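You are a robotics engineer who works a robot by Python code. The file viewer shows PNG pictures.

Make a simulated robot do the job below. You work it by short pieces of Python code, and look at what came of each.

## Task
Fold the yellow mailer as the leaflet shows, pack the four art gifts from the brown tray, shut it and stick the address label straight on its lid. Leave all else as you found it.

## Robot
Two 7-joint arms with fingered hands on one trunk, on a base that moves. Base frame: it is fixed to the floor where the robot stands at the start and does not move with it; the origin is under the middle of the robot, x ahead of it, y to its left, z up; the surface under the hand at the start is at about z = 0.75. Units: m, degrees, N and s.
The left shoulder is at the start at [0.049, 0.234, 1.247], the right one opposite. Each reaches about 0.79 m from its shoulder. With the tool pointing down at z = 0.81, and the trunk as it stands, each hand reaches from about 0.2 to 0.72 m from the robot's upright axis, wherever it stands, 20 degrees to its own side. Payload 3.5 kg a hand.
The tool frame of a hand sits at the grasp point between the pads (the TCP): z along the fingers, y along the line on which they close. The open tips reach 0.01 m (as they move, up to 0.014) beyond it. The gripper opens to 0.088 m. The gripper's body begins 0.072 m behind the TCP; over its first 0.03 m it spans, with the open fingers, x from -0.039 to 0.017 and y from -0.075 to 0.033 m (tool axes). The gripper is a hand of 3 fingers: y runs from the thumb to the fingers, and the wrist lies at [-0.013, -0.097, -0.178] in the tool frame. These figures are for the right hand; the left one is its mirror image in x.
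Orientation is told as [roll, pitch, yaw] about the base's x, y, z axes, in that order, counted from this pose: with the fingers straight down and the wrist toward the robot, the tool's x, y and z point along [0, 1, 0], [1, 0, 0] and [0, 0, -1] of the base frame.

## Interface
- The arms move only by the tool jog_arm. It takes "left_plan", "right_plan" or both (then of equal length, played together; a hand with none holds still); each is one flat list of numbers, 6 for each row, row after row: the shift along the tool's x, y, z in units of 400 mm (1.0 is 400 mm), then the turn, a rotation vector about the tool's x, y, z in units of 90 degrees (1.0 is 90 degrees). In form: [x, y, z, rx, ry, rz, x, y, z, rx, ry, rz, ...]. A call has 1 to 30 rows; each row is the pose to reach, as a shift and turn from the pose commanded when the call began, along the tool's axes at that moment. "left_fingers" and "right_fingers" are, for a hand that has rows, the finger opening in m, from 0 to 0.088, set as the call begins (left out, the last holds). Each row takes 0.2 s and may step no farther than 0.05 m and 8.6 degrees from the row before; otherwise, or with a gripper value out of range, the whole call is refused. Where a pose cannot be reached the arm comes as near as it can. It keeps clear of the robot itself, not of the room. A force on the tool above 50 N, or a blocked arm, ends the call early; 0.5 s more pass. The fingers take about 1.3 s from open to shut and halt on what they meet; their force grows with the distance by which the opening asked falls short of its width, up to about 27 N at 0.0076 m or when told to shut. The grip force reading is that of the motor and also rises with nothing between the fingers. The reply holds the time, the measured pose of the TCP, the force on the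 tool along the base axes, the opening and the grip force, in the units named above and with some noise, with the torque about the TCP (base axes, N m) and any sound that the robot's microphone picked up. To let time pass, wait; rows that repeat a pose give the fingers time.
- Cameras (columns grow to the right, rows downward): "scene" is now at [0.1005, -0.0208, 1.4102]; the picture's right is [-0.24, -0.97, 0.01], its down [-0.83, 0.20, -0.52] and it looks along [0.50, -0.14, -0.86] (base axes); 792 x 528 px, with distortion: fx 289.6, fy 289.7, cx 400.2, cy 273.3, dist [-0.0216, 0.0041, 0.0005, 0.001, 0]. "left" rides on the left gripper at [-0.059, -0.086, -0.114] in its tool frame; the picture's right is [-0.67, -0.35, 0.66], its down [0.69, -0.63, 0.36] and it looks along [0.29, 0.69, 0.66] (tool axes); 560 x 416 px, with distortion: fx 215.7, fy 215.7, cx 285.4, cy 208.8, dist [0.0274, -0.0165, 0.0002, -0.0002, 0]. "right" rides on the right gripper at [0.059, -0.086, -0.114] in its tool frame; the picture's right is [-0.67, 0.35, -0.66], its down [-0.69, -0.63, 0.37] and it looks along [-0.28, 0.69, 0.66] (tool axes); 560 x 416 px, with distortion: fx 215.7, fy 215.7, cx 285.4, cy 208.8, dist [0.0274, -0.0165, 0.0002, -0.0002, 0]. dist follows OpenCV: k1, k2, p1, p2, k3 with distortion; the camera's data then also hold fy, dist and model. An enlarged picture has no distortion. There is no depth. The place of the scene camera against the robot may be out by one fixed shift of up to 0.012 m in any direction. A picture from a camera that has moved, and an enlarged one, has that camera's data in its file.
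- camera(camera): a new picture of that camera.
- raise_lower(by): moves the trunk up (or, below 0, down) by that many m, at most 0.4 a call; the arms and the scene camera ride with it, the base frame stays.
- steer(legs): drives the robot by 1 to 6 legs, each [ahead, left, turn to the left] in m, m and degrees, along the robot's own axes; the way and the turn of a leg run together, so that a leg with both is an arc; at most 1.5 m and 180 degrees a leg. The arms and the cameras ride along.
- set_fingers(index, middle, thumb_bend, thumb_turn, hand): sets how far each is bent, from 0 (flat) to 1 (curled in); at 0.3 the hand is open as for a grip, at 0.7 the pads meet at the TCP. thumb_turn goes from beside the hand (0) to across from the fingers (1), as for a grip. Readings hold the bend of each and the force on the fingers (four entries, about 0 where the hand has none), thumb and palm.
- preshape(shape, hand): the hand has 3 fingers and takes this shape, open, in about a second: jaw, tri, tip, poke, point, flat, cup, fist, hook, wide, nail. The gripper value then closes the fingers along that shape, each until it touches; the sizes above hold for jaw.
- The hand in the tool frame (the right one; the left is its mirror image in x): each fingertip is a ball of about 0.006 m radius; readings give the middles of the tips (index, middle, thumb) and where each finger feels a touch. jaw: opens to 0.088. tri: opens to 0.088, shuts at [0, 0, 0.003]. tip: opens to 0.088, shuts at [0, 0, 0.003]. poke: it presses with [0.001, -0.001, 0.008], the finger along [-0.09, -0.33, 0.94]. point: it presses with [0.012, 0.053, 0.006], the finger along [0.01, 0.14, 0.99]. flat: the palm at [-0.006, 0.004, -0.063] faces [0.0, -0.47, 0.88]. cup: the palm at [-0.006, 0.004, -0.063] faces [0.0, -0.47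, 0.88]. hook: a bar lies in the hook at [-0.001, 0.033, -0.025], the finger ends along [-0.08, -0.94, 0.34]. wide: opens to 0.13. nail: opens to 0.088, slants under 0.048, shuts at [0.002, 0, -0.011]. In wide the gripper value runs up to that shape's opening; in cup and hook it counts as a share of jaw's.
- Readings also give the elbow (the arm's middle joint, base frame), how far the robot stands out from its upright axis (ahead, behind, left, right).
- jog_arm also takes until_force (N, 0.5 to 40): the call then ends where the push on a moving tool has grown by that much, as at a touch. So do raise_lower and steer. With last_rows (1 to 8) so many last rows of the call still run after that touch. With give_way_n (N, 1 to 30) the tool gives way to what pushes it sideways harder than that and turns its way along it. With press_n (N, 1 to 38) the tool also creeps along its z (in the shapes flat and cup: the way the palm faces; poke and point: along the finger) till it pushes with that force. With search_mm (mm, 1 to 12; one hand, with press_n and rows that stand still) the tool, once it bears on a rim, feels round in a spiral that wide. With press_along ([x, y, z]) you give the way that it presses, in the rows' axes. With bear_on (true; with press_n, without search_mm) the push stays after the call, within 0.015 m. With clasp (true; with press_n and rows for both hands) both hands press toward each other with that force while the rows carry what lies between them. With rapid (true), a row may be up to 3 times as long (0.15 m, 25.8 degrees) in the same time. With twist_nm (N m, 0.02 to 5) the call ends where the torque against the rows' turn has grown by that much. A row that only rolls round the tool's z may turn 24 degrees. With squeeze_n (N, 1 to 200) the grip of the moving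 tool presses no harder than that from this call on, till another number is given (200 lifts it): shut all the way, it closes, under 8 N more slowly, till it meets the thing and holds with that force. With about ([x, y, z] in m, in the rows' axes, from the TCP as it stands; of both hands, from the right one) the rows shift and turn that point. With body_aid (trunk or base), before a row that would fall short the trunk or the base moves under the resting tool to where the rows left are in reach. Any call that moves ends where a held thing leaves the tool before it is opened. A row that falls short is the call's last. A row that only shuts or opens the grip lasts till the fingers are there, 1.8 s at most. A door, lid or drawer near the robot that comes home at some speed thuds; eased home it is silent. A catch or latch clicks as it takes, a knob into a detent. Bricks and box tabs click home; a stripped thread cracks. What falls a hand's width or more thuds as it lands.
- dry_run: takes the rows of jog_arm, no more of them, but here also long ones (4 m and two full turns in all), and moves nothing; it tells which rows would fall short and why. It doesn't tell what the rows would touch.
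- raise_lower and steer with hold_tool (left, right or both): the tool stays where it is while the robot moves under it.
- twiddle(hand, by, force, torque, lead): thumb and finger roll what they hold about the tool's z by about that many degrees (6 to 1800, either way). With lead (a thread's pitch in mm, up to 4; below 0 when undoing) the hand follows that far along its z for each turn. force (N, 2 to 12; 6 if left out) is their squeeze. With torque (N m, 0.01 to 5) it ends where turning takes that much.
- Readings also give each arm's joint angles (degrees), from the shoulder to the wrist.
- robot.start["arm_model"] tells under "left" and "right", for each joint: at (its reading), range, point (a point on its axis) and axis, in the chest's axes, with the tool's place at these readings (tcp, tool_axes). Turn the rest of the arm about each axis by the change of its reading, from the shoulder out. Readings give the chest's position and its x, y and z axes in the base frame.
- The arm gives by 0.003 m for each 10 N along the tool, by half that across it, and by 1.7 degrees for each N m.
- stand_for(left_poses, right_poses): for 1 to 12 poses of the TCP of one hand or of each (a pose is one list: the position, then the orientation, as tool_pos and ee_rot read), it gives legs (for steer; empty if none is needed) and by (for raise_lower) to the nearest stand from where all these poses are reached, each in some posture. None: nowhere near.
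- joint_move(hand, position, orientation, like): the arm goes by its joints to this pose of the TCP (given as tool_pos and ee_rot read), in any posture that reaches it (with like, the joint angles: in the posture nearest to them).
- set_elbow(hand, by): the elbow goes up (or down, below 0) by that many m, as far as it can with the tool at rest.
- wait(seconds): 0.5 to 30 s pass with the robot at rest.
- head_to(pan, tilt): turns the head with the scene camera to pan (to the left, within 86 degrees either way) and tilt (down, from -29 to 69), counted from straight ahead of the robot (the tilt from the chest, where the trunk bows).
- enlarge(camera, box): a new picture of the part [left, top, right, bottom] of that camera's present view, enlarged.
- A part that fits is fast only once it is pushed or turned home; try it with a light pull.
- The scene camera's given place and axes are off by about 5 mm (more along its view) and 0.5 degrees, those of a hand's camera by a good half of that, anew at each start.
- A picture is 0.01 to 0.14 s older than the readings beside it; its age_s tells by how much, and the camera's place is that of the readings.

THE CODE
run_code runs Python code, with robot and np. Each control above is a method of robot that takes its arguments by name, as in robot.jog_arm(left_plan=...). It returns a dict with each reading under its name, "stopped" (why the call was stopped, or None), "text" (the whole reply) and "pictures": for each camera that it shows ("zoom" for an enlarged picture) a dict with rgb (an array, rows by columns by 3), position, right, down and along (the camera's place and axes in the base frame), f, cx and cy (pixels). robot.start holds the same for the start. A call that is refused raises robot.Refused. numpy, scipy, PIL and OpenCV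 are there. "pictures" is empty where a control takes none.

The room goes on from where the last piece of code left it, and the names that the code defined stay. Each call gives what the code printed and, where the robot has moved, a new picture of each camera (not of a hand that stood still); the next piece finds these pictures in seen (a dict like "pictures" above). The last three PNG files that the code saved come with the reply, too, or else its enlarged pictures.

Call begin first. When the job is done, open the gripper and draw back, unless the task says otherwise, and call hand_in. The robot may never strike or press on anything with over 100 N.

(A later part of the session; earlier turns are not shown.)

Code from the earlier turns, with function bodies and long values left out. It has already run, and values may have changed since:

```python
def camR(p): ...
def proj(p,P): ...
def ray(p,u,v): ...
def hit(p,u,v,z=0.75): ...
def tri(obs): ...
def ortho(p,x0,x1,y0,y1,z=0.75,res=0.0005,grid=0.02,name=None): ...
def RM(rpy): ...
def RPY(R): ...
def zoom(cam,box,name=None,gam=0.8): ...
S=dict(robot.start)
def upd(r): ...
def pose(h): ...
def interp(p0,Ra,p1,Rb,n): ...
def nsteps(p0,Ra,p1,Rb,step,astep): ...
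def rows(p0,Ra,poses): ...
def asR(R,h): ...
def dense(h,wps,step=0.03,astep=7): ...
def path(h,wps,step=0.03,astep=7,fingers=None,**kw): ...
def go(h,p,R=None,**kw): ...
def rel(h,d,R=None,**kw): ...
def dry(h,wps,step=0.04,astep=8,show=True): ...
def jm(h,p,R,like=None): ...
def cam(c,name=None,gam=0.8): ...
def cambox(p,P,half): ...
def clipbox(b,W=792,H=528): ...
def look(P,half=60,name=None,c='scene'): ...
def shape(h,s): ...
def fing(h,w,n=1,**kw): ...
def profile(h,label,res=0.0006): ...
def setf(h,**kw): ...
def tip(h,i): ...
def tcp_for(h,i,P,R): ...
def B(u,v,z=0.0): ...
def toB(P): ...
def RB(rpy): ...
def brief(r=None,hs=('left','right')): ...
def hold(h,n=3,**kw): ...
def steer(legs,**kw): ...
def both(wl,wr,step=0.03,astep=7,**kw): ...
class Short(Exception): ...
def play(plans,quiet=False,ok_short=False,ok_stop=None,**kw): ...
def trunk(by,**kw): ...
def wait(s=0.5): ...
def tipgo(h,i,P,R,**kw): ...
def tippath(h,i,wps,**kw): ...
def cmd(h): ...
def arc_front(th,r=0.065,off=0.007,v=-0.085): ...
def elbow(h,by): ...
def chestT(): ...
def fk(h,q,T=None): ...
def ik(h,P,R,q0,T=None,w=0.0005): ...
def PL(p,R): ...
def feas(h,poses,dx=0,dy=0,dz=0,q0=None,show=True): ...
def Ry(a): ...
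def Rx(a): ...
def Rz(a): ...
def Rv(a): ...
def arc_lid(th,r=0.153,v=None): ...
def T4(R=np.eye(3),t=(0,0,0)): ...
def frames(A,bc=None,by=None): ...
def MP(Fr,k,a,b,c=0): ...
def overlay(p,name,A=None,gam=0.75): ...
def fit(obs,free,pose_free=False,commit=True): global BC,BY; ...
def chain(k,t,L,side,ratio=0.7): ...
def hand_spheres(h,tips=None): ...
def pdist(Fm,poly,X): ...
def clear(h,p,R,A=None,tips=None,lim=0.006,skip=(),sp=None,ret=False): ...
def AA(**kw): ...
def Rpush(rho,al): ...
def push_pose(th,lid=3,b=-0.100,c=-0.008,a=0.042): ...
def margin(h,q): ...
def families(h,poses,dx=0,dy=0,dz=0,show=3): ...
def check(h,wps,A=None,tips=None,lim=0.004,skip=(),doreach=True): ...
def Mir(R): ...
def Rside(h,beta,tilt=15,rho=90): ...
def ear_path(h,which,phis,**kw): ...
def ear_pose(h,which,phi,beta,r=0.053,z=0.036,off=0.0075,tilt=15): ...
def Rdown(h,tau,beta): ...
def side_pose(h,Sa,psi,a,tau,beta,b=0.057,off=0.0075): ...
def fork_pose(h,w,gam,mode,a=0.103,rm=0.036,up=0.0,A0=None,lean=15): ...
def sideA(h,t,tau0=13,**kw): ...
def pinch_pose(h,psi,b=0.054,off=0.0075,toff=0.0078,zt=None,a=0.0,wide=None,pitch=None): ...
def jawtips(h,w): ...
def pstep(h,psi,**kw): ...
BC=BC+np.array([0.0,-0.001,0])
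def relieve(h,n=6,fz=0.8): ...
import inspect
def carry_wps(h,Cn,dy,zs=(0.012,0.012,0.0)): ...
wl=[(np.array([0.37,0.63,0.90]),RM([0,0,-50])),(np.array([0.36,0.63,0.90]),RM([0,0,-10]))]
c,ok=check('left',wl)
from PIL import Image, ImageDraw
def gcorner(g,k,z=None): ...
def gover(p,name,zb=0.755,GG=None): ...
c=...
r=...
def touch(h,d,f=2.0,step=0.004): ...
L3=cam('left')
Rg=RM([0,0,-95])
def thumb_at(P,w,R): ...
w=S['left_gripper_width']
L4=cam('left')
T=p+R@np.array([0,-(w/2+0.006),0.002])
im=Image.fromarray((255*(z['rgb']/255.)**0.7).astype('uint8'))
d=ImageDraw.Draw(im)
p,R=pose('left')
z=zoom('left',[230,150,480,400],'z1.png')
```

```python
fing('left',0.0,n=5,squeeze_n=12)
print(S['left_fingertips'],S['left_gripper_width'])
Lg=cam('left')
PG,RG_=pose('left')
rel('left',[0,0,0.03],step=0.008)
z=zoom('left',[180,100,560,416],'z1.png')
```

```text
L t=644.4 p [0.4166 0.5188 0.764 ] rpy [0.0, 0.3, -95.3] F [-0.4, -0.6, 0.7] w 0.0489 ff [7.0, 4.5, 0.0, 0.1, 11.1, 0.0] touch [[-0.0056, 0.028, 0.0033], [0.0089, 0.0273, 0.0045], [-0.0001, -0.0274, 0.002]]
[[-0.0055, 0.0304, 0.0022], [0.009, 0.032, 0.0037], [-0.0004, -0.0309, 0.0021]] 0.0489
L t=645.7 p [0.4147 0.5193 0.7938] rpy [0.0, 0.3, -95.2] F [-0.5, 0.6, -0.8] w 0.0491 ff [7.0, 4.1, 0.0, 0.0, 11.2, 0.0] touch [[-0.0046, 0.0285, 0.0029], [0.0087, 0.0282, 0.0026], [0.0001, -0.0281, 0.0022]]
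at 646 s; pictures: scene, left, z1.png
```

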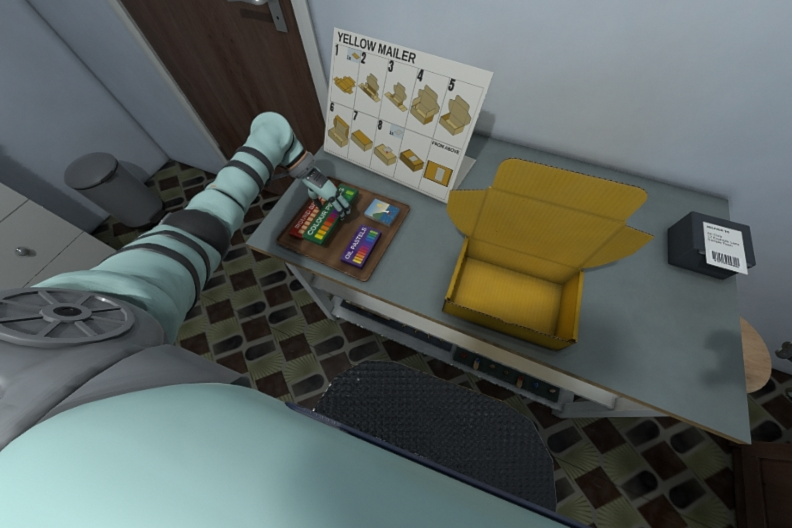

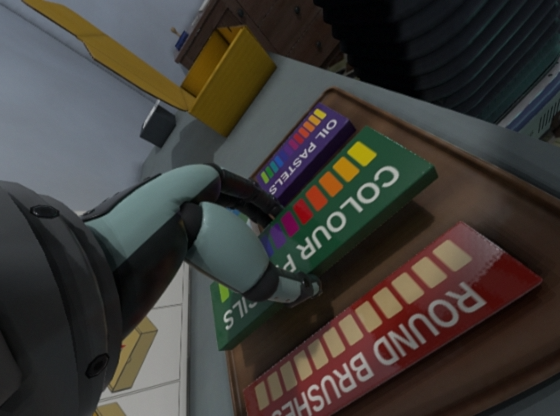

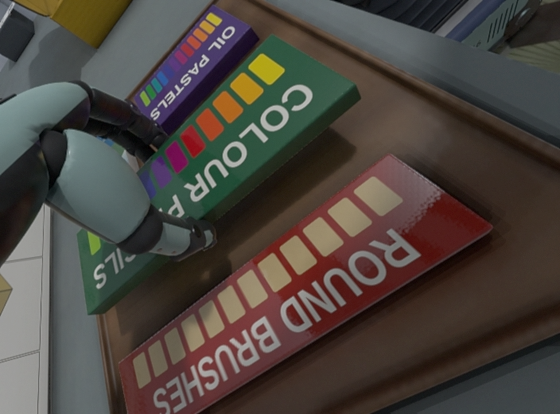

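```python
p,R=pose('left')
cs={k:np.array(hit(z,px,0.7678+p[2]-PG[2])) for k,px in dict(NR=(273,34),NL=(354,80),FL=(89,311),FR=(79,233)).items()}
for k,c in cs.items(): print(k,(R.T@(c-p)).round(4))
print('centre',(R.T@(sum(cs.values())/4-p)).round(4))
wl=[(np.array([0.40,0.50,0.87]),RM([0,0,-90])),(np.array([0.36,0.42,0.88]),RM([0,0,-30])),(np.array([0.34,0.33,0.88]),RM([0,0,0])),(B(0,0,0.125),RB([0,0,0]))]
c,ok=check('left',wl)
if ok and not c: path('left',wl,step=0.025,astep=5)
r=robot.head_to(pan=0,tilt=62); upd(r)
z1=look(B(0,0,0.05),half=95,name='z1.png'); overlay(z1,'o.png')
Lb=cam('left'); overlay(Lb,'o2.png')
```

```text
Traceback (most recent call last):
  File "code131", line 2, in <module>
    cs={k:np.array(hit(z,px,0.7678+p[2]-PG[2])) for k,px in dict(NR=(273,34),NL=(354,80),FL=(89,311),FR=(79,233)).items()}
                   ~~~^^^^^^^^^^^^^^^^^^^^^^^^
  File "code3", line 29, in hit
    o,d=ray(p,u,v); return o+d*(z-o[2])/d[2]
        ~~~^^^^^^^
  File "code3", line 26, in ray
    x,y=(u-p['cx'])/p['f'],(v-p['cy'])/p['f']
         ~^~~~~~~~
TypeError: unsupported operand type(s) for -: 'tuple' and 'float'
at 646 s; pictures: none, as the robot has not moved
```

```python
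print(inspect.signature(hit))
p,R=pose('left')
cs={k:np.array(hit(z,px[0],px[1],0.7678+p[2]-PG[2])) for k,px in dict(NR=(273,34),NL=(354,80),FL=(89,311),FR=(79,233)).items()}
for k,c in cs.items(): print(k,(R.T@(c-p)).round(4))
print('centre',(R.T@(sum(cs.values())/4-p)).round(4))
wl=[(np.array([0.40,0.50,0.87]),RM([0,0,-90])),(np.array([0.36,0.42,0.88]),RM([0,0,-30])),(np.array([0.34,0.33,0.88]),RM([0,0,0])),(B(0,0,0.125),RB([0,0,0]))]
c,ok=check('left',wl)
if ok and not c: path('left',wl,step=0.025,astep=5)
r=robot.head_to(pan=0,tilt=62); upd(r)
z1=look(B(0,0,0.05),half=95,name='z1.png'); overlay(z1,'o.png')
Lb=cam('left'); overlay(Lb,'o2.png')
```

```text
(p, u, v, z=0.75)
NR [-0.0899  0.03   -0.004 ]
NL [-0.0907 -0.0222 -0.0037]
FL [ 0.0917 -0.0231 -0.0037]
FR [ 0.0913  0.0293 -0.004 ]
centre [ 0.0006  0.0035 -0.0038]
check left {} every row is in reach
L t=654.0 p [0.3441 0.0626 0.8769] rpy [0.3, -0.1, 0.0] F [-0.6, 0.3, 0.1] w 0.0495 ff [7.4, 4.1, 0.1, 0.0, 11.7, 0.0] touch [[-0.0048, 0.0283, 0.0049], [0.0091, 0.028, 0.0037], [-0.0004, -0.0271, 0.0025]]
at 655 s; pictures: scene, left, z1.png, o.png, o2.png
```

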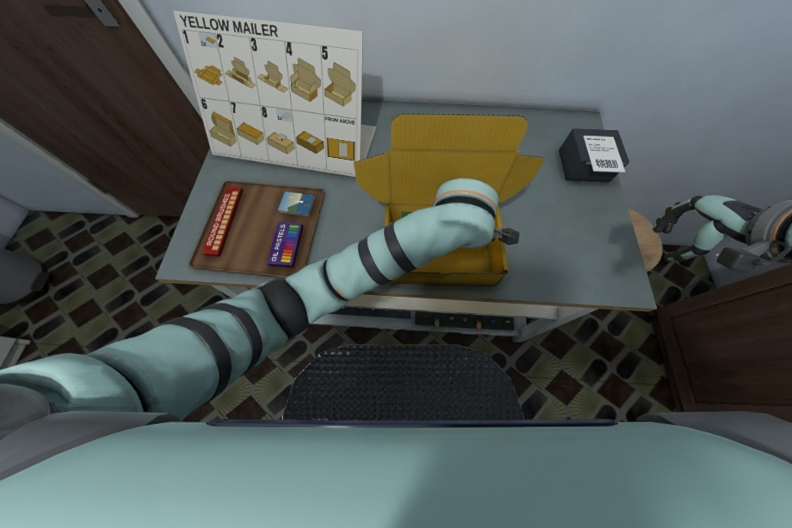

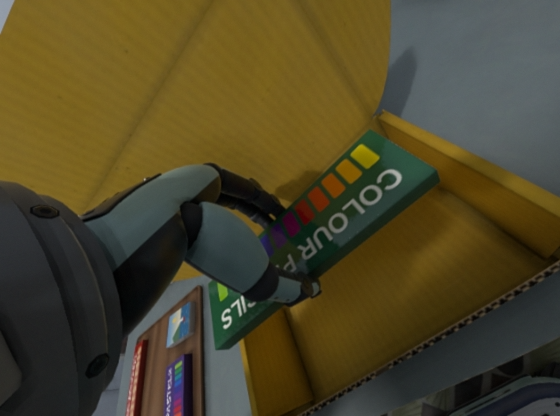

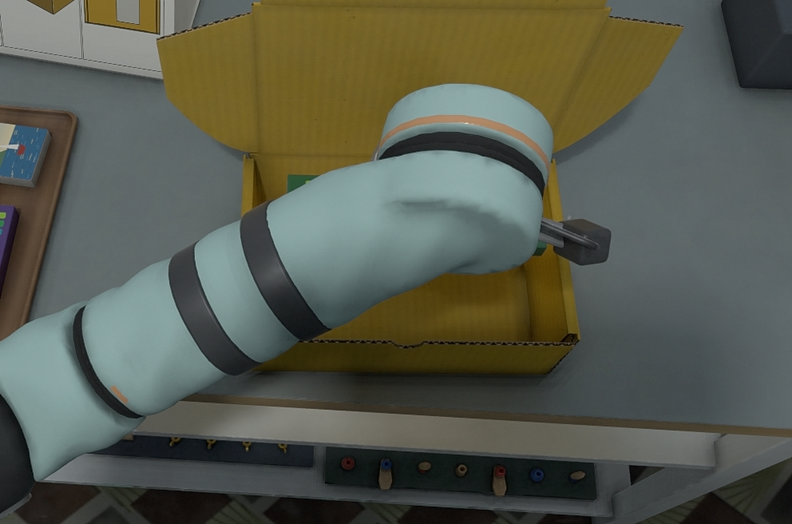

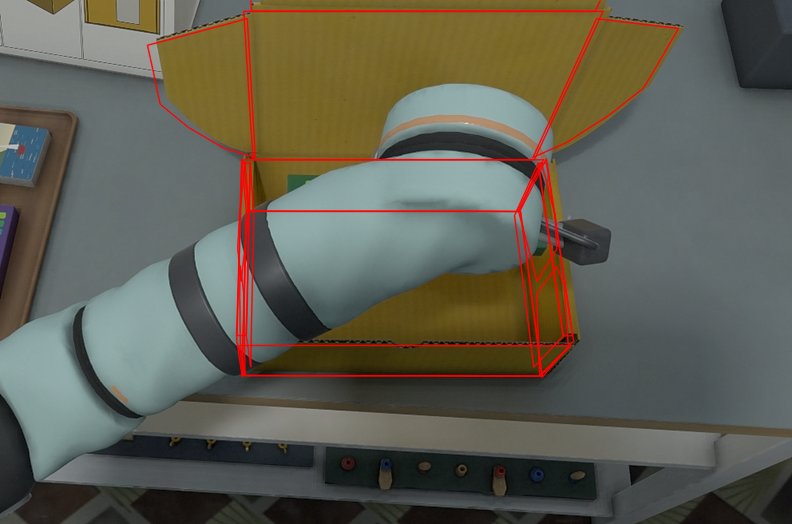

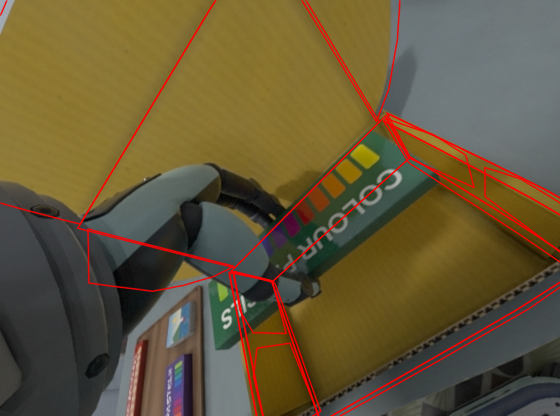

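```python
BC[:]=[0.347,0.059,0.75]
path('left',[(B(0.012,0,0.09),RB([0,0,0])),(B(0.02,0,0.05),RB([0,0,0])),(B(0.021,0,0.022),RB([0,0,0]))],step=0.015)
p1=touch('left',[0,0,-0.014],f=2.0,step=0.003)
print(toB(p1))
Lb=cam('left'); overlay(Lb,'o2.png')
```

```text
L t=657.3 p [0.3684 0.0579 0.7717] rpy [-0.2, -0.1, 0.1] F [0.6, 0.4, -1.2] w 0.0495 ff [7.5, 4.2, 0.1, 0.1, 11.6, 0.0] touch [[-0.0055, 0.0276, 0.0044], [0.0088, 0.0282, 0.0032], [0.0002, -0.0271, 0.0009]]
STOPPED: stopped in row 5 (left hand): the force on the tool changed by as much as was asked; the commanded pose now lies on the row's line, as far along as the tool got
L t=658.8 p [0.368  0.0573 0.7656] rpy [-0.2, 0.0, 0.1] F [0.1, -0.6, -0.1] w 0.0495 ff [7.7, 4.3, 0.1, 0.0, 11.8, 0.0] touch [[-0.0053, 0.0282, 0.0035], [0.0088, 0.0284, 0.0029], [-0.0005, -0.0267, 0.0031]]
stopped in row 5 (left hand): the force on the tool changed by as much as was asked; the commanded pose now lies on the row's line, as far along as the tool got
[ 0.021  -0.0017  0.0156]
at 659 s; pictures: scene, left, o2.png
```

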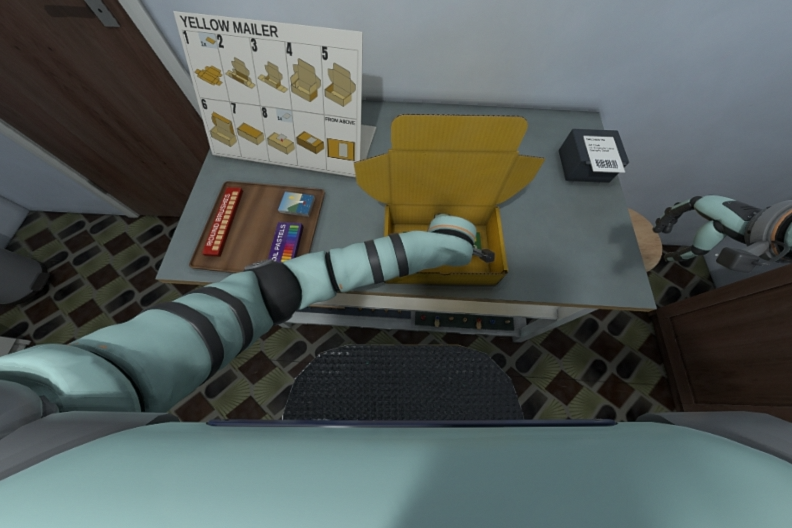

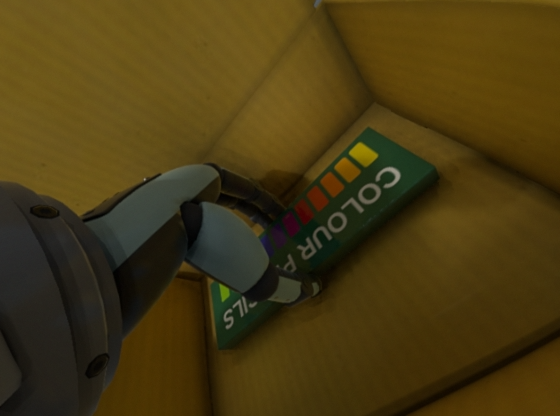

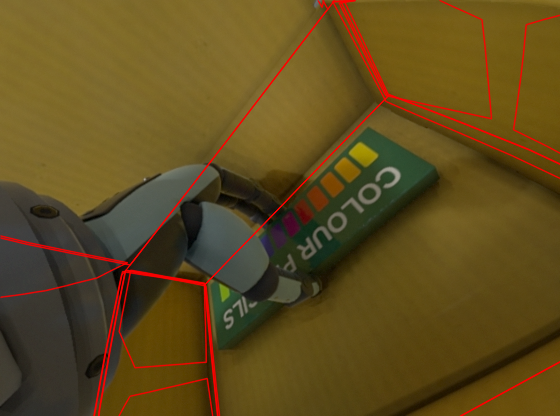

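```python
p1=touch('left',[0,0,-0.005],f=3.0,step=0.001)
print(toB(p1))
fing('left',0.064,n=3)
Lb=cam('left','l.png')
path('left',[(B(0.021,0,0.045),RB([0,0,0]))],step=0.01)
```

```text
STOPPED: stopped in row 3 (left hand): the force on the tool changed by as much as was asked; the commanded pose now lies on the row's line, as far along as the tool got
L t=659.9 p [0.3678 0.0576 0.7657] rpy [-0.2, 0.0, 0.0] F [-0.5, -0.7, 1.4] w 0.0494 ff [7.7, 3.9, 0.0, 0.0, 11.5, 0.0] touch [[-0.0038, 0.0281, 0.0028], [0.0096, 0.0281, 0.0042], [-0.0006, -0.0269, 0.0029]]
stopped in row 3 (left hand): the force on the tool changed by as much as was asked; the commanded pose now lies on the row's line, as far along as the tool got
[ 0.0208 -0.0014  0.0157]
L t=661.4 p [0.3677 0.0575 0.7658] rpy [-0.2, 0.0, 0.1] F [-0.8, -0.2, -0.4] w 0.0653 ff [0.0, 0.1, 0.1, 0.0, 0.1, 0.1] touch None
L t=662.4 p [0.3689 0.0611 0.7925] rpy [-0.2, -0.1, 0.1] F [-0.3, 0.0, -0.5] w 0.065 ff [0.1, 0.1, 0.0, 0.0, 0.1, 0.1] touch None
at 662 s; pictures: scene, left, l.png
```

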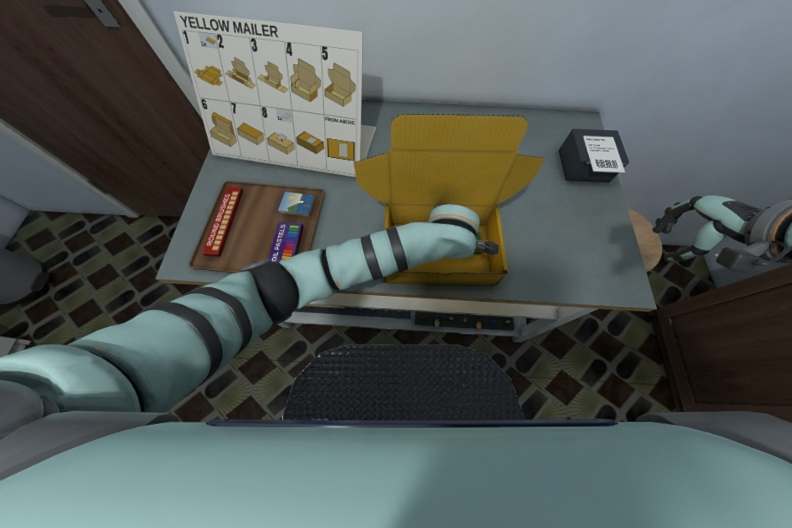

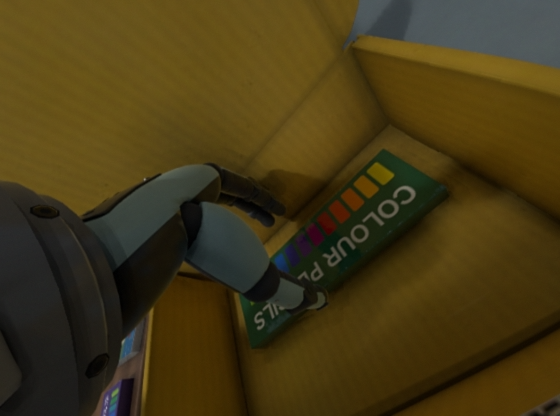

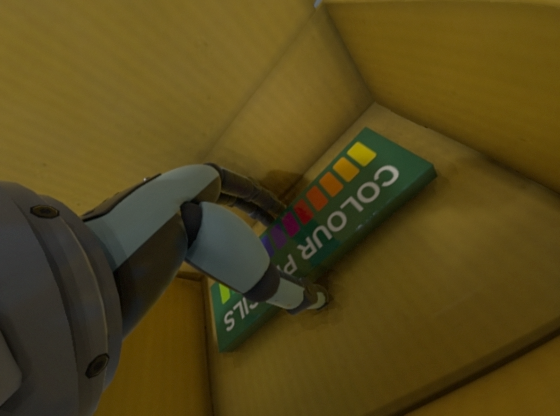

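```python
fing('left',0.0,n=5,squeeze_n=5)
wl=[(B(-0.026,0,0.045),RB([0,0,0])),(B(-0.026,0,0.0195),RB([0,0,0])),(B(0.003,0,0.0195),RB([0,0,0]))]
c,ok=check('left',wl,skip=('base',),lim=0.002)
if ok and not c:
    path('left',wl[:2],step=0.01,until_force=4)
    path('left',wl[2:],step=0.005)
    Lb=cam('left','l.png')
    path('left',[(B(-0.005,0,0.03),RB([0,0,0])),(B(-0.005,0,0.13),RB([0,0,0])),(np.array([0.34,0.33,0.88]),RM([0,0,0]))])
    z1=look(B(0,0,0.05),half=95,name='z1.png')
```

```text
L t=665.7 p [0.3688 0.0609 0.7921] rpy [-0.2, 0.0, 0.1] F [0.1, 0.3, 0.4] w 0.0001 ff [0.0, 0.0, 0.0, 0.0, 0.0, 0.0] touch None
check left {} every row is in reach
L t=669.0 p [0.3208 0.059  0.7703] rpy [0.5, 0.0, 0.1] F [0.1, -0.1, -0.1] w 0.0001 ff [0.0, 0.1, 0.0, 0.0, 0.0, 0.1] touch None
L t=670.4 p [0.3506 0.0582 0.7711] rpy [0.0, 0.1, 0.1] F [-0.9, 0.2, 2.1] w 0.0001 ff [0.1, 0.0, 0.0, 0.0, 0.1, 0.0] touch None
L t=673.9 p [0.3394 0.3301 0.879 ] rpy [-0.4, -0.2, 0.0] F [0.6, -0.7, -0.2] w 0.0001 ff [0.1, 0.1, 0.0, 0.0, 0.0, 0.0] touch None
at 674 s; pictures: scene, left, l.png, z1.png
```

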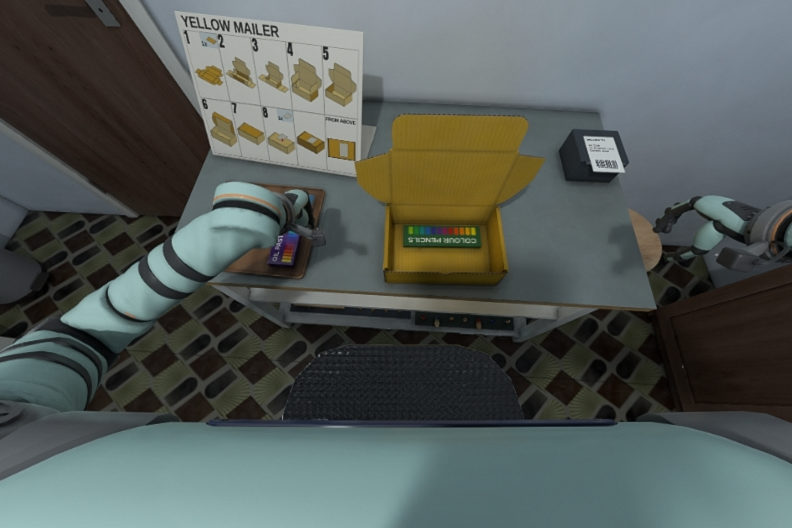

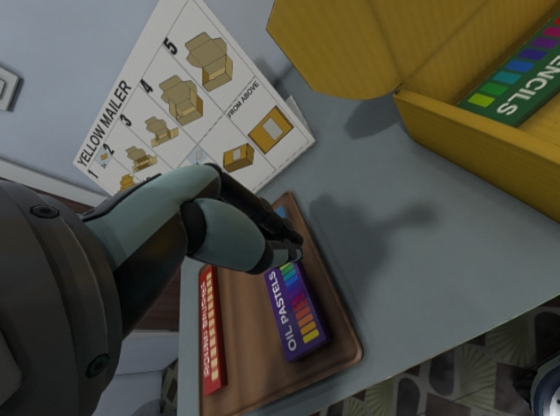

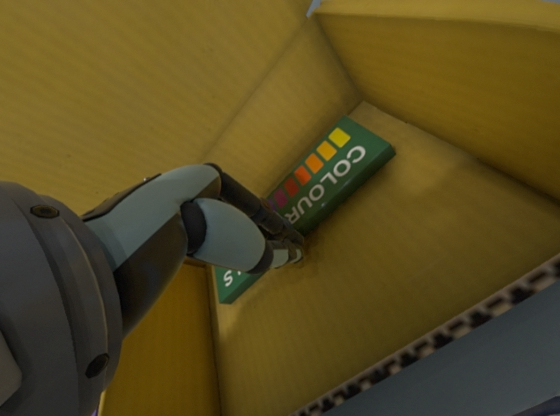

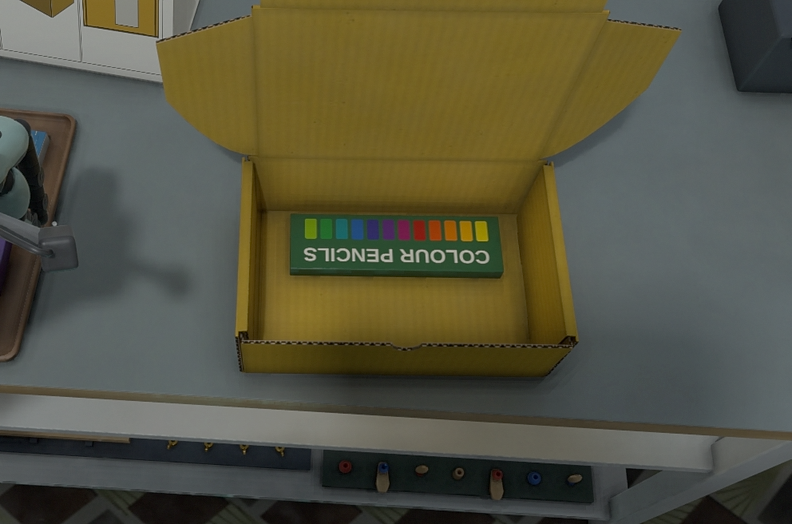

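```python
for k,px in dict(FL=(291,214),FR=(497,216),NR=(503,272),NL=(290,268)).items(): print(k,toB(hit(z1,px[0],px[1],0.7685)).round(4))
fing('left',0.058,n=2,squeeze_n=12)
Rg=RM([0,0,-94])
wl=[(np.array([0.38,0.46,0.87]),RM([0,0,-45])),(np.array([0.432,0.581,0.83]),Rg),(np.array([0.432,0.581,0.785]),Rg)]
c,ok=check('left',wl)
if ok and not c: path('left',wl)
L4=cam('left')
ortho(L4,0.30,0.55,0.53,0.66,z=0.7695,res=0.0003,grid=0.01,name='o.png')
```

```text
FL [0.0648 0.0842 0.0185]
FR [ 0.0631 -0.0961  0.0185]
NR [ 0.0078 -0.0955  0.0185]
NL [0.0113 0.0851 0.0185]
L t=675.2 p [0.3398 0.3298 0.8784] rpy [-0.3, -0.4, 0.0] F [-0.2, 1.4, 0.5] w 0.0591 ff [0.0, 0.1, 0.0, 0.0, 0.0, 0.0] touch None
check left {} left hand would fall short: row 3 (row 3: the arm is stretched; short by 0.016 m and 0.0 degrees; the last pose is in reach with the trunk moved by -0.1 m; with body_aid the robot looks for a place from which the rows are in reach)
at 675 s; pictures: scene, left, o.png
```

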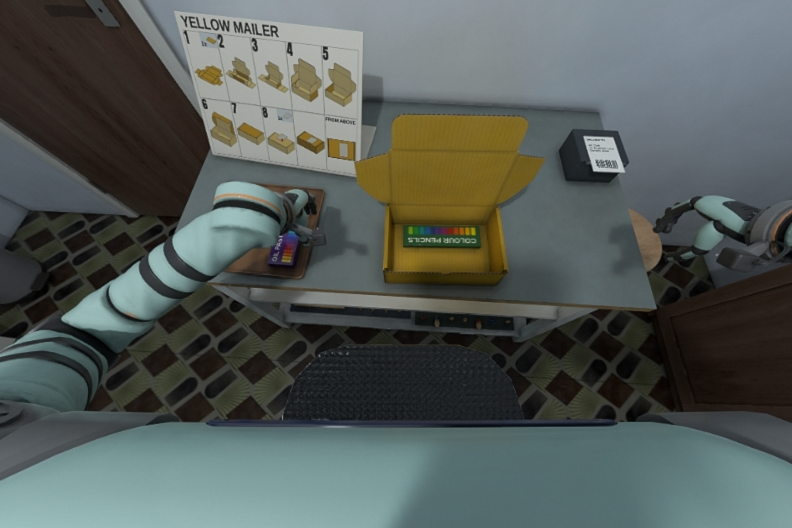

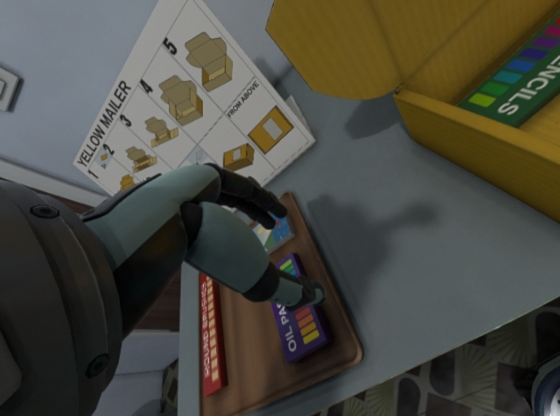

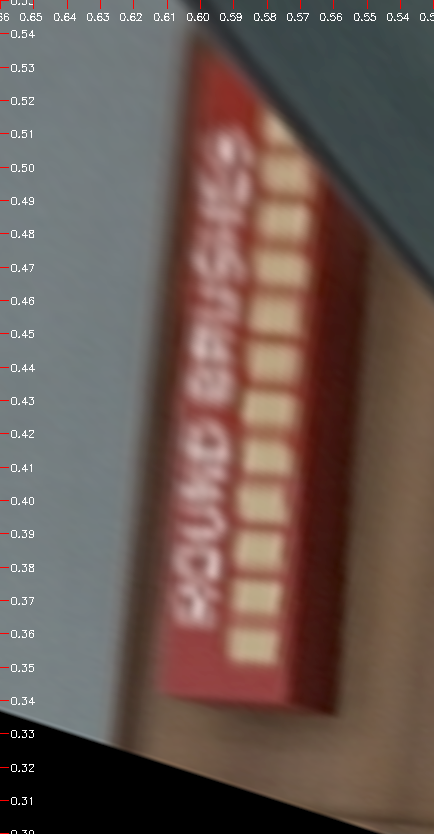

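```python
trunk(-0.06,hold_tool='both')
wl=[(np.array([0.38,0.46,0.86]),RM([0,0,-45])),(np.array([0.432,0.581,0.82]),Rg),(np.array([0.432,0.581,0.785]),Rg),(np.array([0.432,0.581,0.765]),Rg)]
c,ok=check('left',wl)
if ok:
    path('left',wl[:3])
    L4=cam('left')
    ortho(L4,0.30,0.55,0.53,0.66,z=0.7695,res=0.0003,grid=0.01,name='o.png')
```

```text
L t=676.8 p [0.3392 0.3299 0.8786] rpy [-0.2, -0.4, -0.1] F [0.7, -0.9, -0.3] w 0.0588 ff [0.0, 0.1, 0.1, 0.0, 0.0, 0.0] touch None
R t=676.8 p [ 0.2527 -0.2513  0.9797] rpy [0.0, -0.1, -5.0] F [0.3, -0.6, 0.0] w 0.0337 ff [0.1, 0.0, 0.0, 0.1, 0.0, 0.0] touch None
chest [-0.051, 0.1493, 1.1343] [-0.21, 0.245]
check left {} every row is in reach
L t=681.1 p [0.4339 0.5815 0.7839] rpy [-0.5, -0.4, -94.2] F [0.2, 0.1, -0.1] w 0.0588 ff [0.1, 0.1, 0.0, 0.0, 0.0, 0.0] touch None
at 681 s; pictures: scene, left, o.png
```

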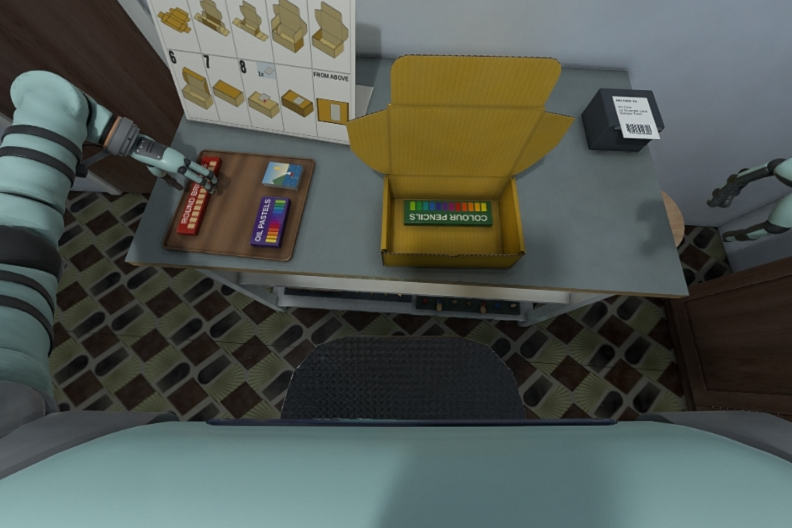

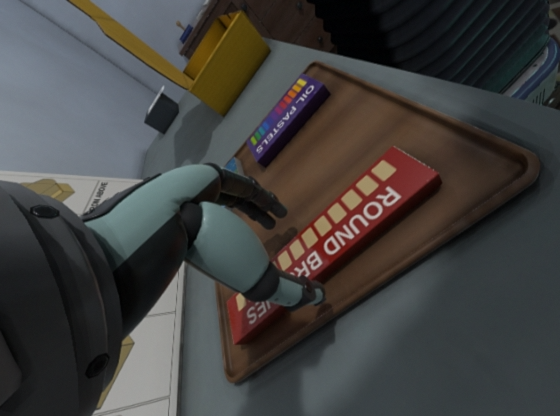

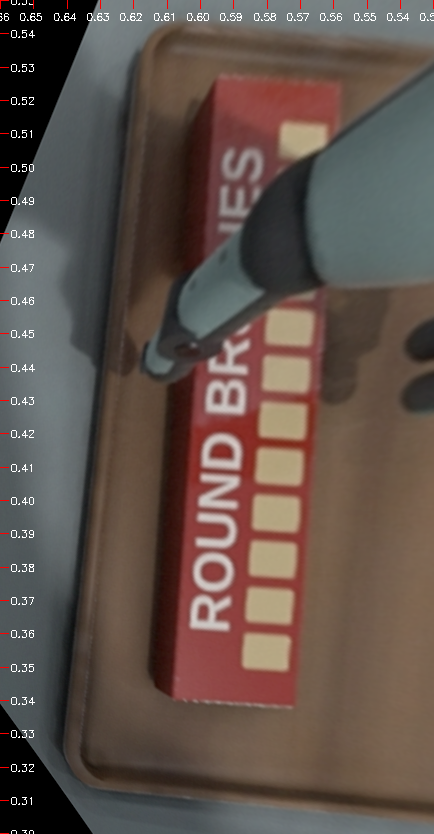

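```python
go('left',np.array([0.4325,0.5785,0.778]),Rg,step=0.01)
p,R=pose('left')
p1=touch('left',[0,0,0.7655-p[2]],f=2.5,step=0.003)
fing('left',0.0,n=6,squeeze_n=12)
PG,RG_=pose('left')
rel('left',[0,0,0.03],step=0.008)
z=zoom('left',[180,100,560,416],'z1.png')
```

```text
L t=681.7 p [0.4313 0.5785 0.7789] rpy [0.0, 0.3, -94.1] F [0.3, -0.4, -0.8] w 0.0588 ff [0.0, 0.1, 0.1, 0.1, 0.0, 0.1] touch None
L t=683.1 p [0.4303 0.5776 0.7649] rpy [0.0, 0.2, -94.1] F [0.1, 0.9, -0.3] w 0.0588 ff [0.0, 0.0, 0.0, 0.0, 0.0, 0.1] touch None
None
L t=685.3 p [0.4302 0.5775 0.7649] rpy [0.0, 0.2, -94.1] F [0.3, -1.1, 0.4] w 0.0318 ff [7.3, 3.8, 0.0, 0.1, 11.2, 0.0] touch [[-0.0051, 0.0159, 0.0025], [0.0102, 0.0152, 0.0027], [-0.0006, -0.0214, 0.0025]]
L t=686.4 p [0.4302 0.5787 0.7957] rpy [0.0, 0.3, -94.1] F [0.1, -0.5, -0.7] w 0.0318 ff [7.3, 3.9, 0.0, 0.1, 11.2, 0.0] touch [[-0.0045, 0.0161, 0.0033], [0.0098, 0.0159, 0.0036], [0.0005, -0.0214, 0.0039]]
at 686 s; pictures: scene, left, z1.png
```

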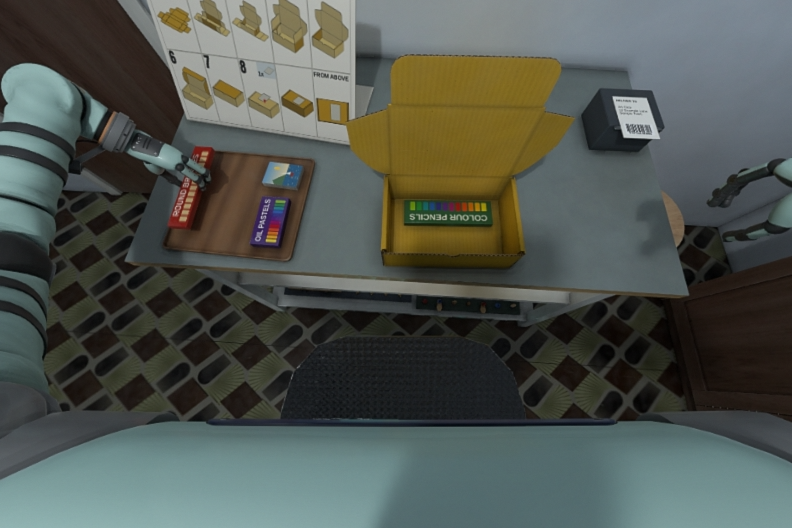

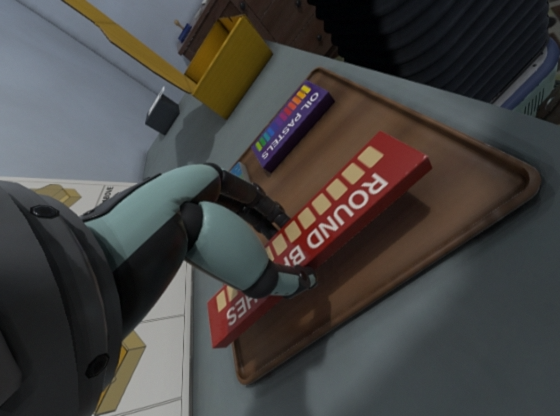

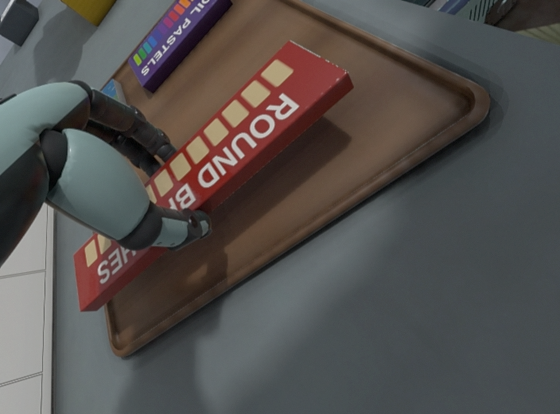

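```python
p,R=pose('left')
cs={k:np.array(hit(z,px[0],px[1],0.7695+p[2]-PG[2])) for k,px in dict(NR=(290,41),NL=(346,72),FL=(82,307),FR=(74,256)).items()}
for k,c in cs.items(): print(k,(R.T@(c-p)).round(4))
R0=RB([0,0,0])
wl=[(np.array([0.41,0.54,0.86]),RM([0,0,-90])),(np.array([0.36,0.42,0.87]),RM([0,0,-30])),(np.array([0.34,0.33,0.87]),RM([0,0,0])),(B(-0.005,-0.003,0.115),R0),(B(-0.021,-0.003,0.06),R0),(B(-0.022,-0.003,0.04),R0)]
c,ok=check('left',wl+[(B(-0.022,-0.003,0.016),R0)],skip=('base',),lim=0.002)
if ok and not c:
    path('left',wl[:4],step=0.025,astep=5)
    path('left',wl[4:],step=0.012)
    Lb=cam('left','l.png')
```

```text
NR [-0.0909  0.0144 -0.0047]
NL [-0.0915 -0.0191 -0.0045]
FL [ 0.0928 -0.0198 -0.0045]
FR [ 0.0948  0.0139 -0.0047]
check left {} every row is in reach
L t=694.2 p [0.3416 0.058  0.8664] rpy [-0.1, -0.2, 0.1] F [-0.2, -0.1, 0.0] w 0.0313 ff [7.3, 3.8, 0.0, 0.0, 11.0, 0.1] touch [[-0.0042, 0.0167, 0.0028], [0.0104, 0.0163, 0.0029], [-0.0003, -0.0224, 0.0036]]
L t=696.0 p [0.3253 0.0544 0.789 ] rpy [-0.2, 0.4, 0.2] F [0.6, 0.4, -0.3] w 0.0313 ff [7.1, 3.8, 0.1, 0.0, 11.0, 0.1] touch [[-0.0051, 0.0156, 0.0027], [0.0101, 0.0159, 0.0031], [-0.0001, -0.0224, 0.0028]]
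at 696 s; pictures: scene, left, l.png
```

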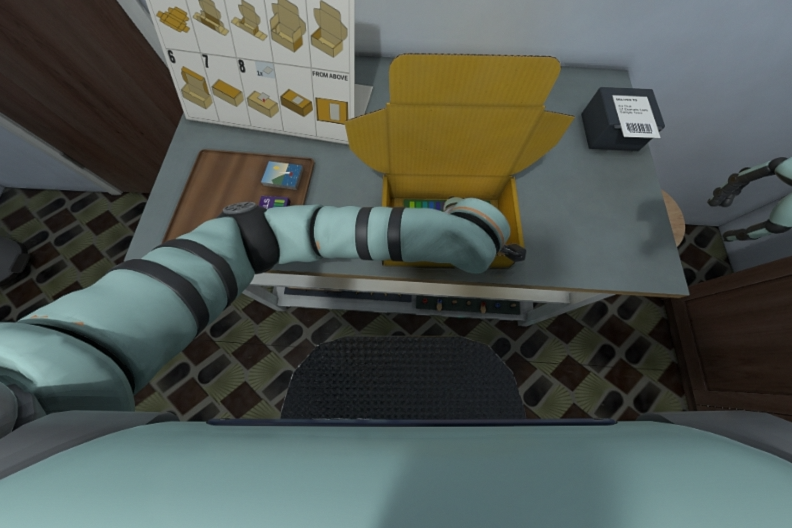

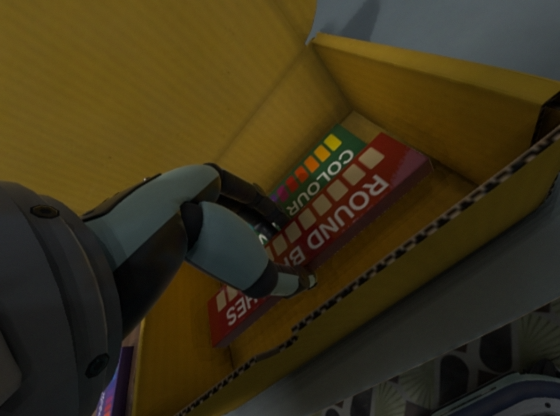

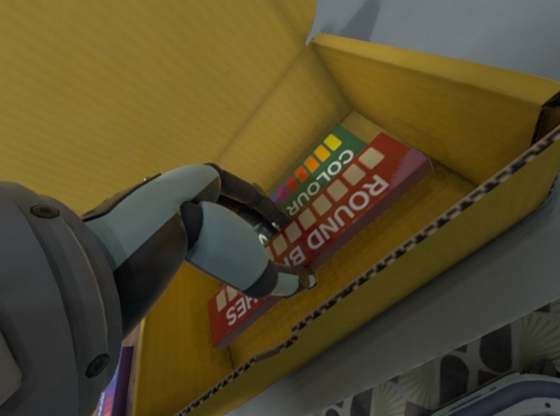

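```python
p1=touch('left',[0,0.002,-0.028],f=2.0,step=0.003)
print(toB(p1))
Lb=cam('left','l.png')
if toB(p1)[2]<0.02:
    fing('left',0.044,n=3)
    path('left',[(B(-0.022,-0.003,0.05),R0)],step=0.008)
    path('left',[(B(-0.005,0,0.115),R0),(np.array([0.34,0.33,0.87]),RM([0,0,0]))])
    z1=look(B(0,0,0.05),half=100,name='z1.png')
```

```text
STOPPED: stopped in row 10 (left hand): the force on the tool changed by as much as was asked; the commanded pose now lies on the row's line, as far along as the tool go
L t=698.6 p [0.3261 0.0569 0.7676] rpy [-0.2, 0.4, 0.2] F [0.3, 0.0, 0.0] w 0.0314 ff [7.2, 4.2, 0.0, 0.0, 11.3, 0.0] touch [[-0.0046, 0.0157, 0.0036], [0.0095, 0.0155, 0.0034], [-0.0001, -0.0218, 0.0035]]
stopped in row 10 (left hand): the force on the tool changed by as much as was asked; the commanded pose now lies on the row's line, as far along as the tool got
[-0.0209 -0.0021  0.0176]
L t=701.0 p [0.3262 0.0572 0.7672] rpy [-0.2, 0.4, 0.2] F [-0.3, -0.4, -0.4] w 0.0438 ff [0.0, 0.0, 0.0, 0.1, 0.3, 0.0] touch None
L t=702.4 p [0.3246 0.0553 0.7988] rpy [-0.2, 0.0, -0.3] F [0.1, 0.6, -0.5] w 0.0438 ff [0.1, 0.0, 0.1, 0.0, 0.1, 0.1] touch None
L t=705.4 p [0.3377 0.3286 0.872 ] rpy [0.1, -0.4, 0.2] F [0.5, -0.2, 0.0] w 0.0438 ff [0.0, 0.0, 0.0, 0.0, 0.0, 0.0] touch None
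at 705 s; pictures: scene, left, l.png, z1.png
```

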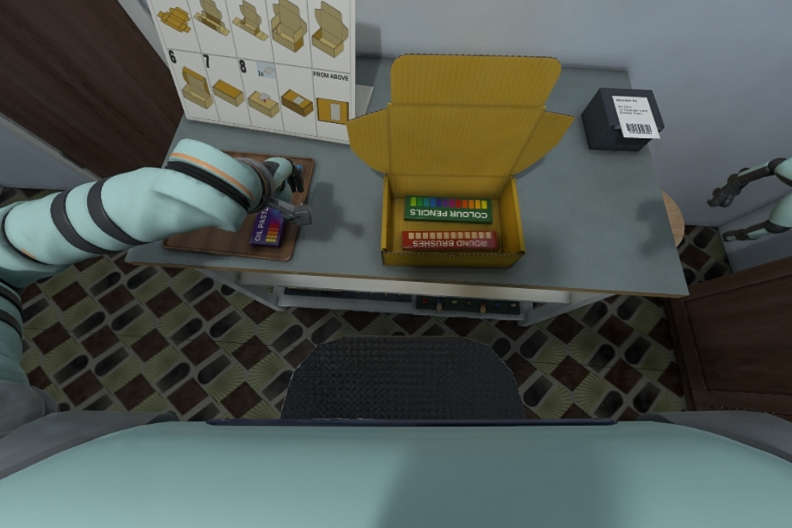

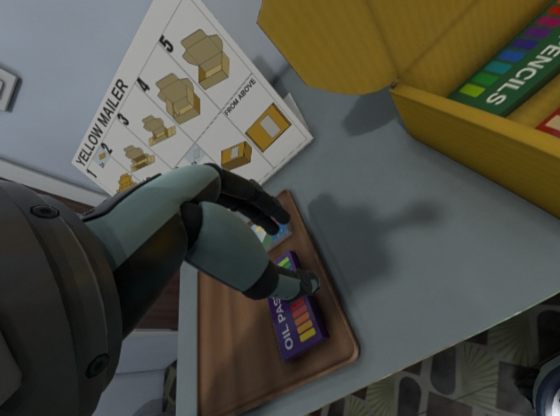

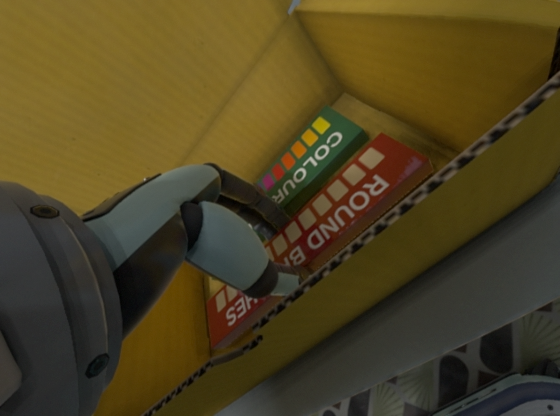

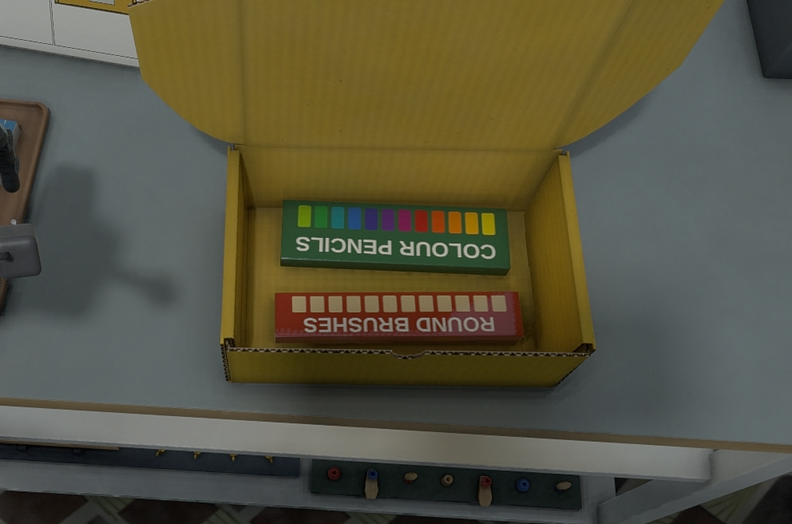

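```python
for k,px in dict(FL=(283,200),FR=(506,208),NR=(510,268),NL=(280,258)).items(): print('g',k,toB(hit(z1,px[0],px[1],0.7685)).round(4))
for k,px in dict(FL=(275,293),FR=(518,292),NR=(524,335),NL=(275,335)).items(): print('r',k,toB(hit(z1,px[0],px[1],0.771)).round(4))
overlay(z1,'o.png')
Rg=RM([0,0,-94])
fing('left',0.078,n=2,squeeze_n=12)
wl=[(np.array([0.35,0.38,0.85]),RM([0,0,-45])),(np.array([0.367,0.419,0.82]),Rg),(np.array([0.367,0.419,0.785]),Rg),(np.array([0.367,0.419,0.765]),Rg)]
c,ok=check('left',wl)
R9=RB([0,0,-90])
check('left',wl[:2]+[(np.array([0.35,0.33,0.87]),R9),(B(0.0,-0.04,0.115),R9),(B(0.005,-0.04,0.03),R9)],tips=jawtips('left',0.07))
if ok:
    path('left',wl[:3])
    L4=cam('left')
    ortho(L4,0.28,0.55,0.34,0.50,z=0.7695,res=0.0004,grid=0.01,name='o2.png')
```

```text
g FL [0.076  0.0821 0.0185]
g FR [ 0.0687 -0.0991  0.0185]
g NR [ 0.0139 -0.0968  0.0185]
g NL [0.0224 0.0847 0.0185]
r FL [-0.0097  0.0886  0.021 ]
r FR [-0.0085 -0.1     0.021 ]
r NR [-0.0449 -0.1007  0.021 ]
r NL [-0.0452  0.0886  0.021 ]
L t=706.3 p [0.339  0.3292 0.8726] rpy [0.2, -0.4, 0.2] F [-0.9, 1.2, 0.0] w 0.0803 ff [0.0, 0.0, 0.0, 0.0, 0.0, 0.0] touch None
check left {} every row is in reach
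check left {} every row is in reach
L t=710.0 p [0.3666 0.4204 0.7859] rpy [-0.5, 0.3, -94.1] F [-1.5, 0.3, -0.1] w 0.0803 ff [0.0, 0.0, 0.0, 0.1, 0.0, 0.0] touch None
at 710 s; pictures: scene, left, o.png, o2.png
```

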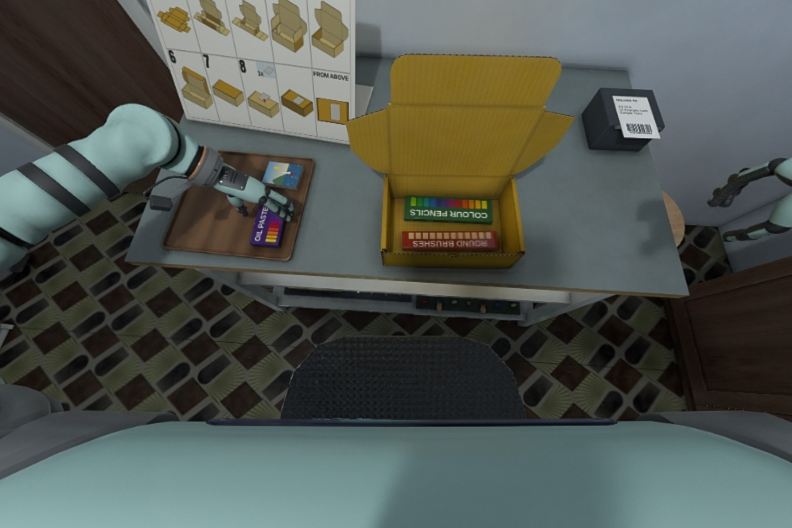

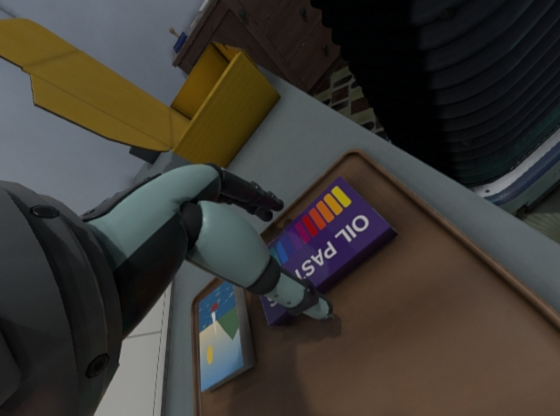

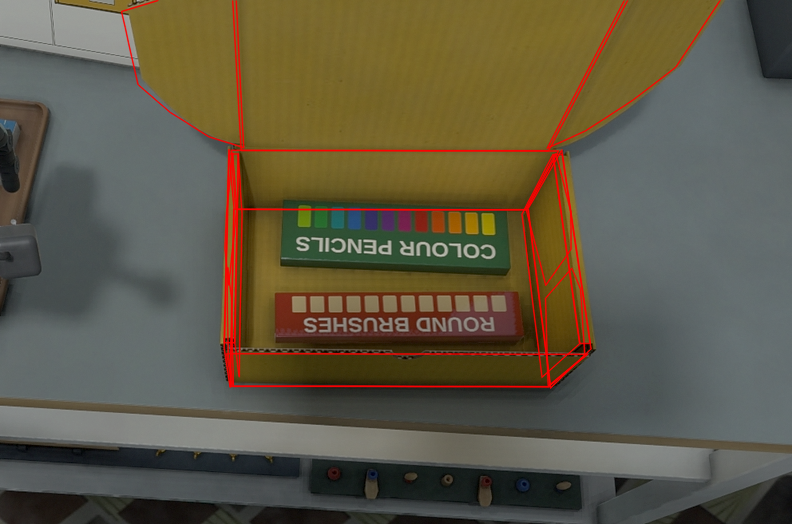

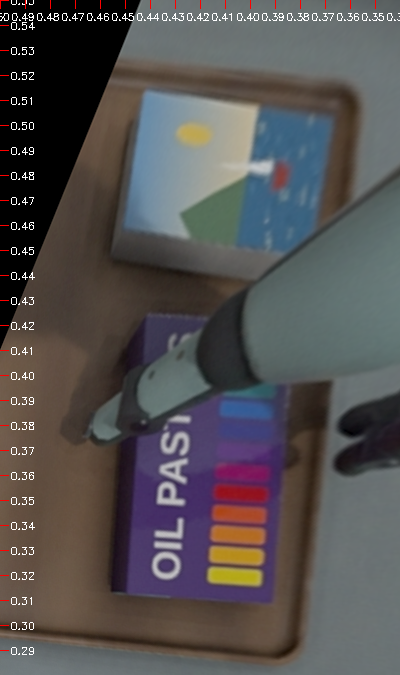

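```python
go('left',np.array([0.368,0.4245,0.779]),Rg,step=0.01)
p,R=pose('left')
p1=touch('left',[0,0,0.7655-p[2]],f=2.5,step=0.003)
if p1[2]<0.768:
    fing('left',0.0,n=6,squeeze_n=12)
    PG,RG_=pose('left')
    rel('left',[0,0,0.03],step=0.008)
z=zoom('left',[180,100,560,416],'z1.png')
```

```text
L t=711.2 p [0.3675 0.4236 0.7779] rpy [0.0, -0.3, -94.0] F [0.1, -0.1, -0.9] w 0.0803 ff [0.0, 0.0, 0.0, 0.0, 0.0, 0.1] touch None
L t=712.6 p [0.3697 0.4222 0.766 ] rpy [0.0, -0.4, -94.0] F [0.1, -0.5, 0.4] w 0.0803 ff [0.0, 0.0, 0.1, 0.0, 0.1, 0.0] touch None
None
L t=715.2 p [0.3695 0.422  0.7662] rpy [0.0, -0.4, -94.0] F [0.4, -0.2, -0.3] w 0.059 ff [5.2, 5.7, 0.0, 0.0, 10.7, 0.1] touch [[-0.0049, 0.03, -0.0032], [0.0089, 0.0304, 0.0028], [-0.0003, -0.0276, 0.0023]]
L t=716.4 p [0.3679 0.4237 0.794 ] rpy [0.1, -0.3, -94.0] F [-0.1, -0.1, -1.3] w 0.059 ff [4.5, 6.1, 0.0, 0.0, 10.5, 0.1] touch [[-0.0051, 0.0298, -0.0041], [0.0088, 0.0308, 0.0033], [0.0001, -0.0284, 0.0019]]
at 716 s; pictures: scene, left, z1.png
```

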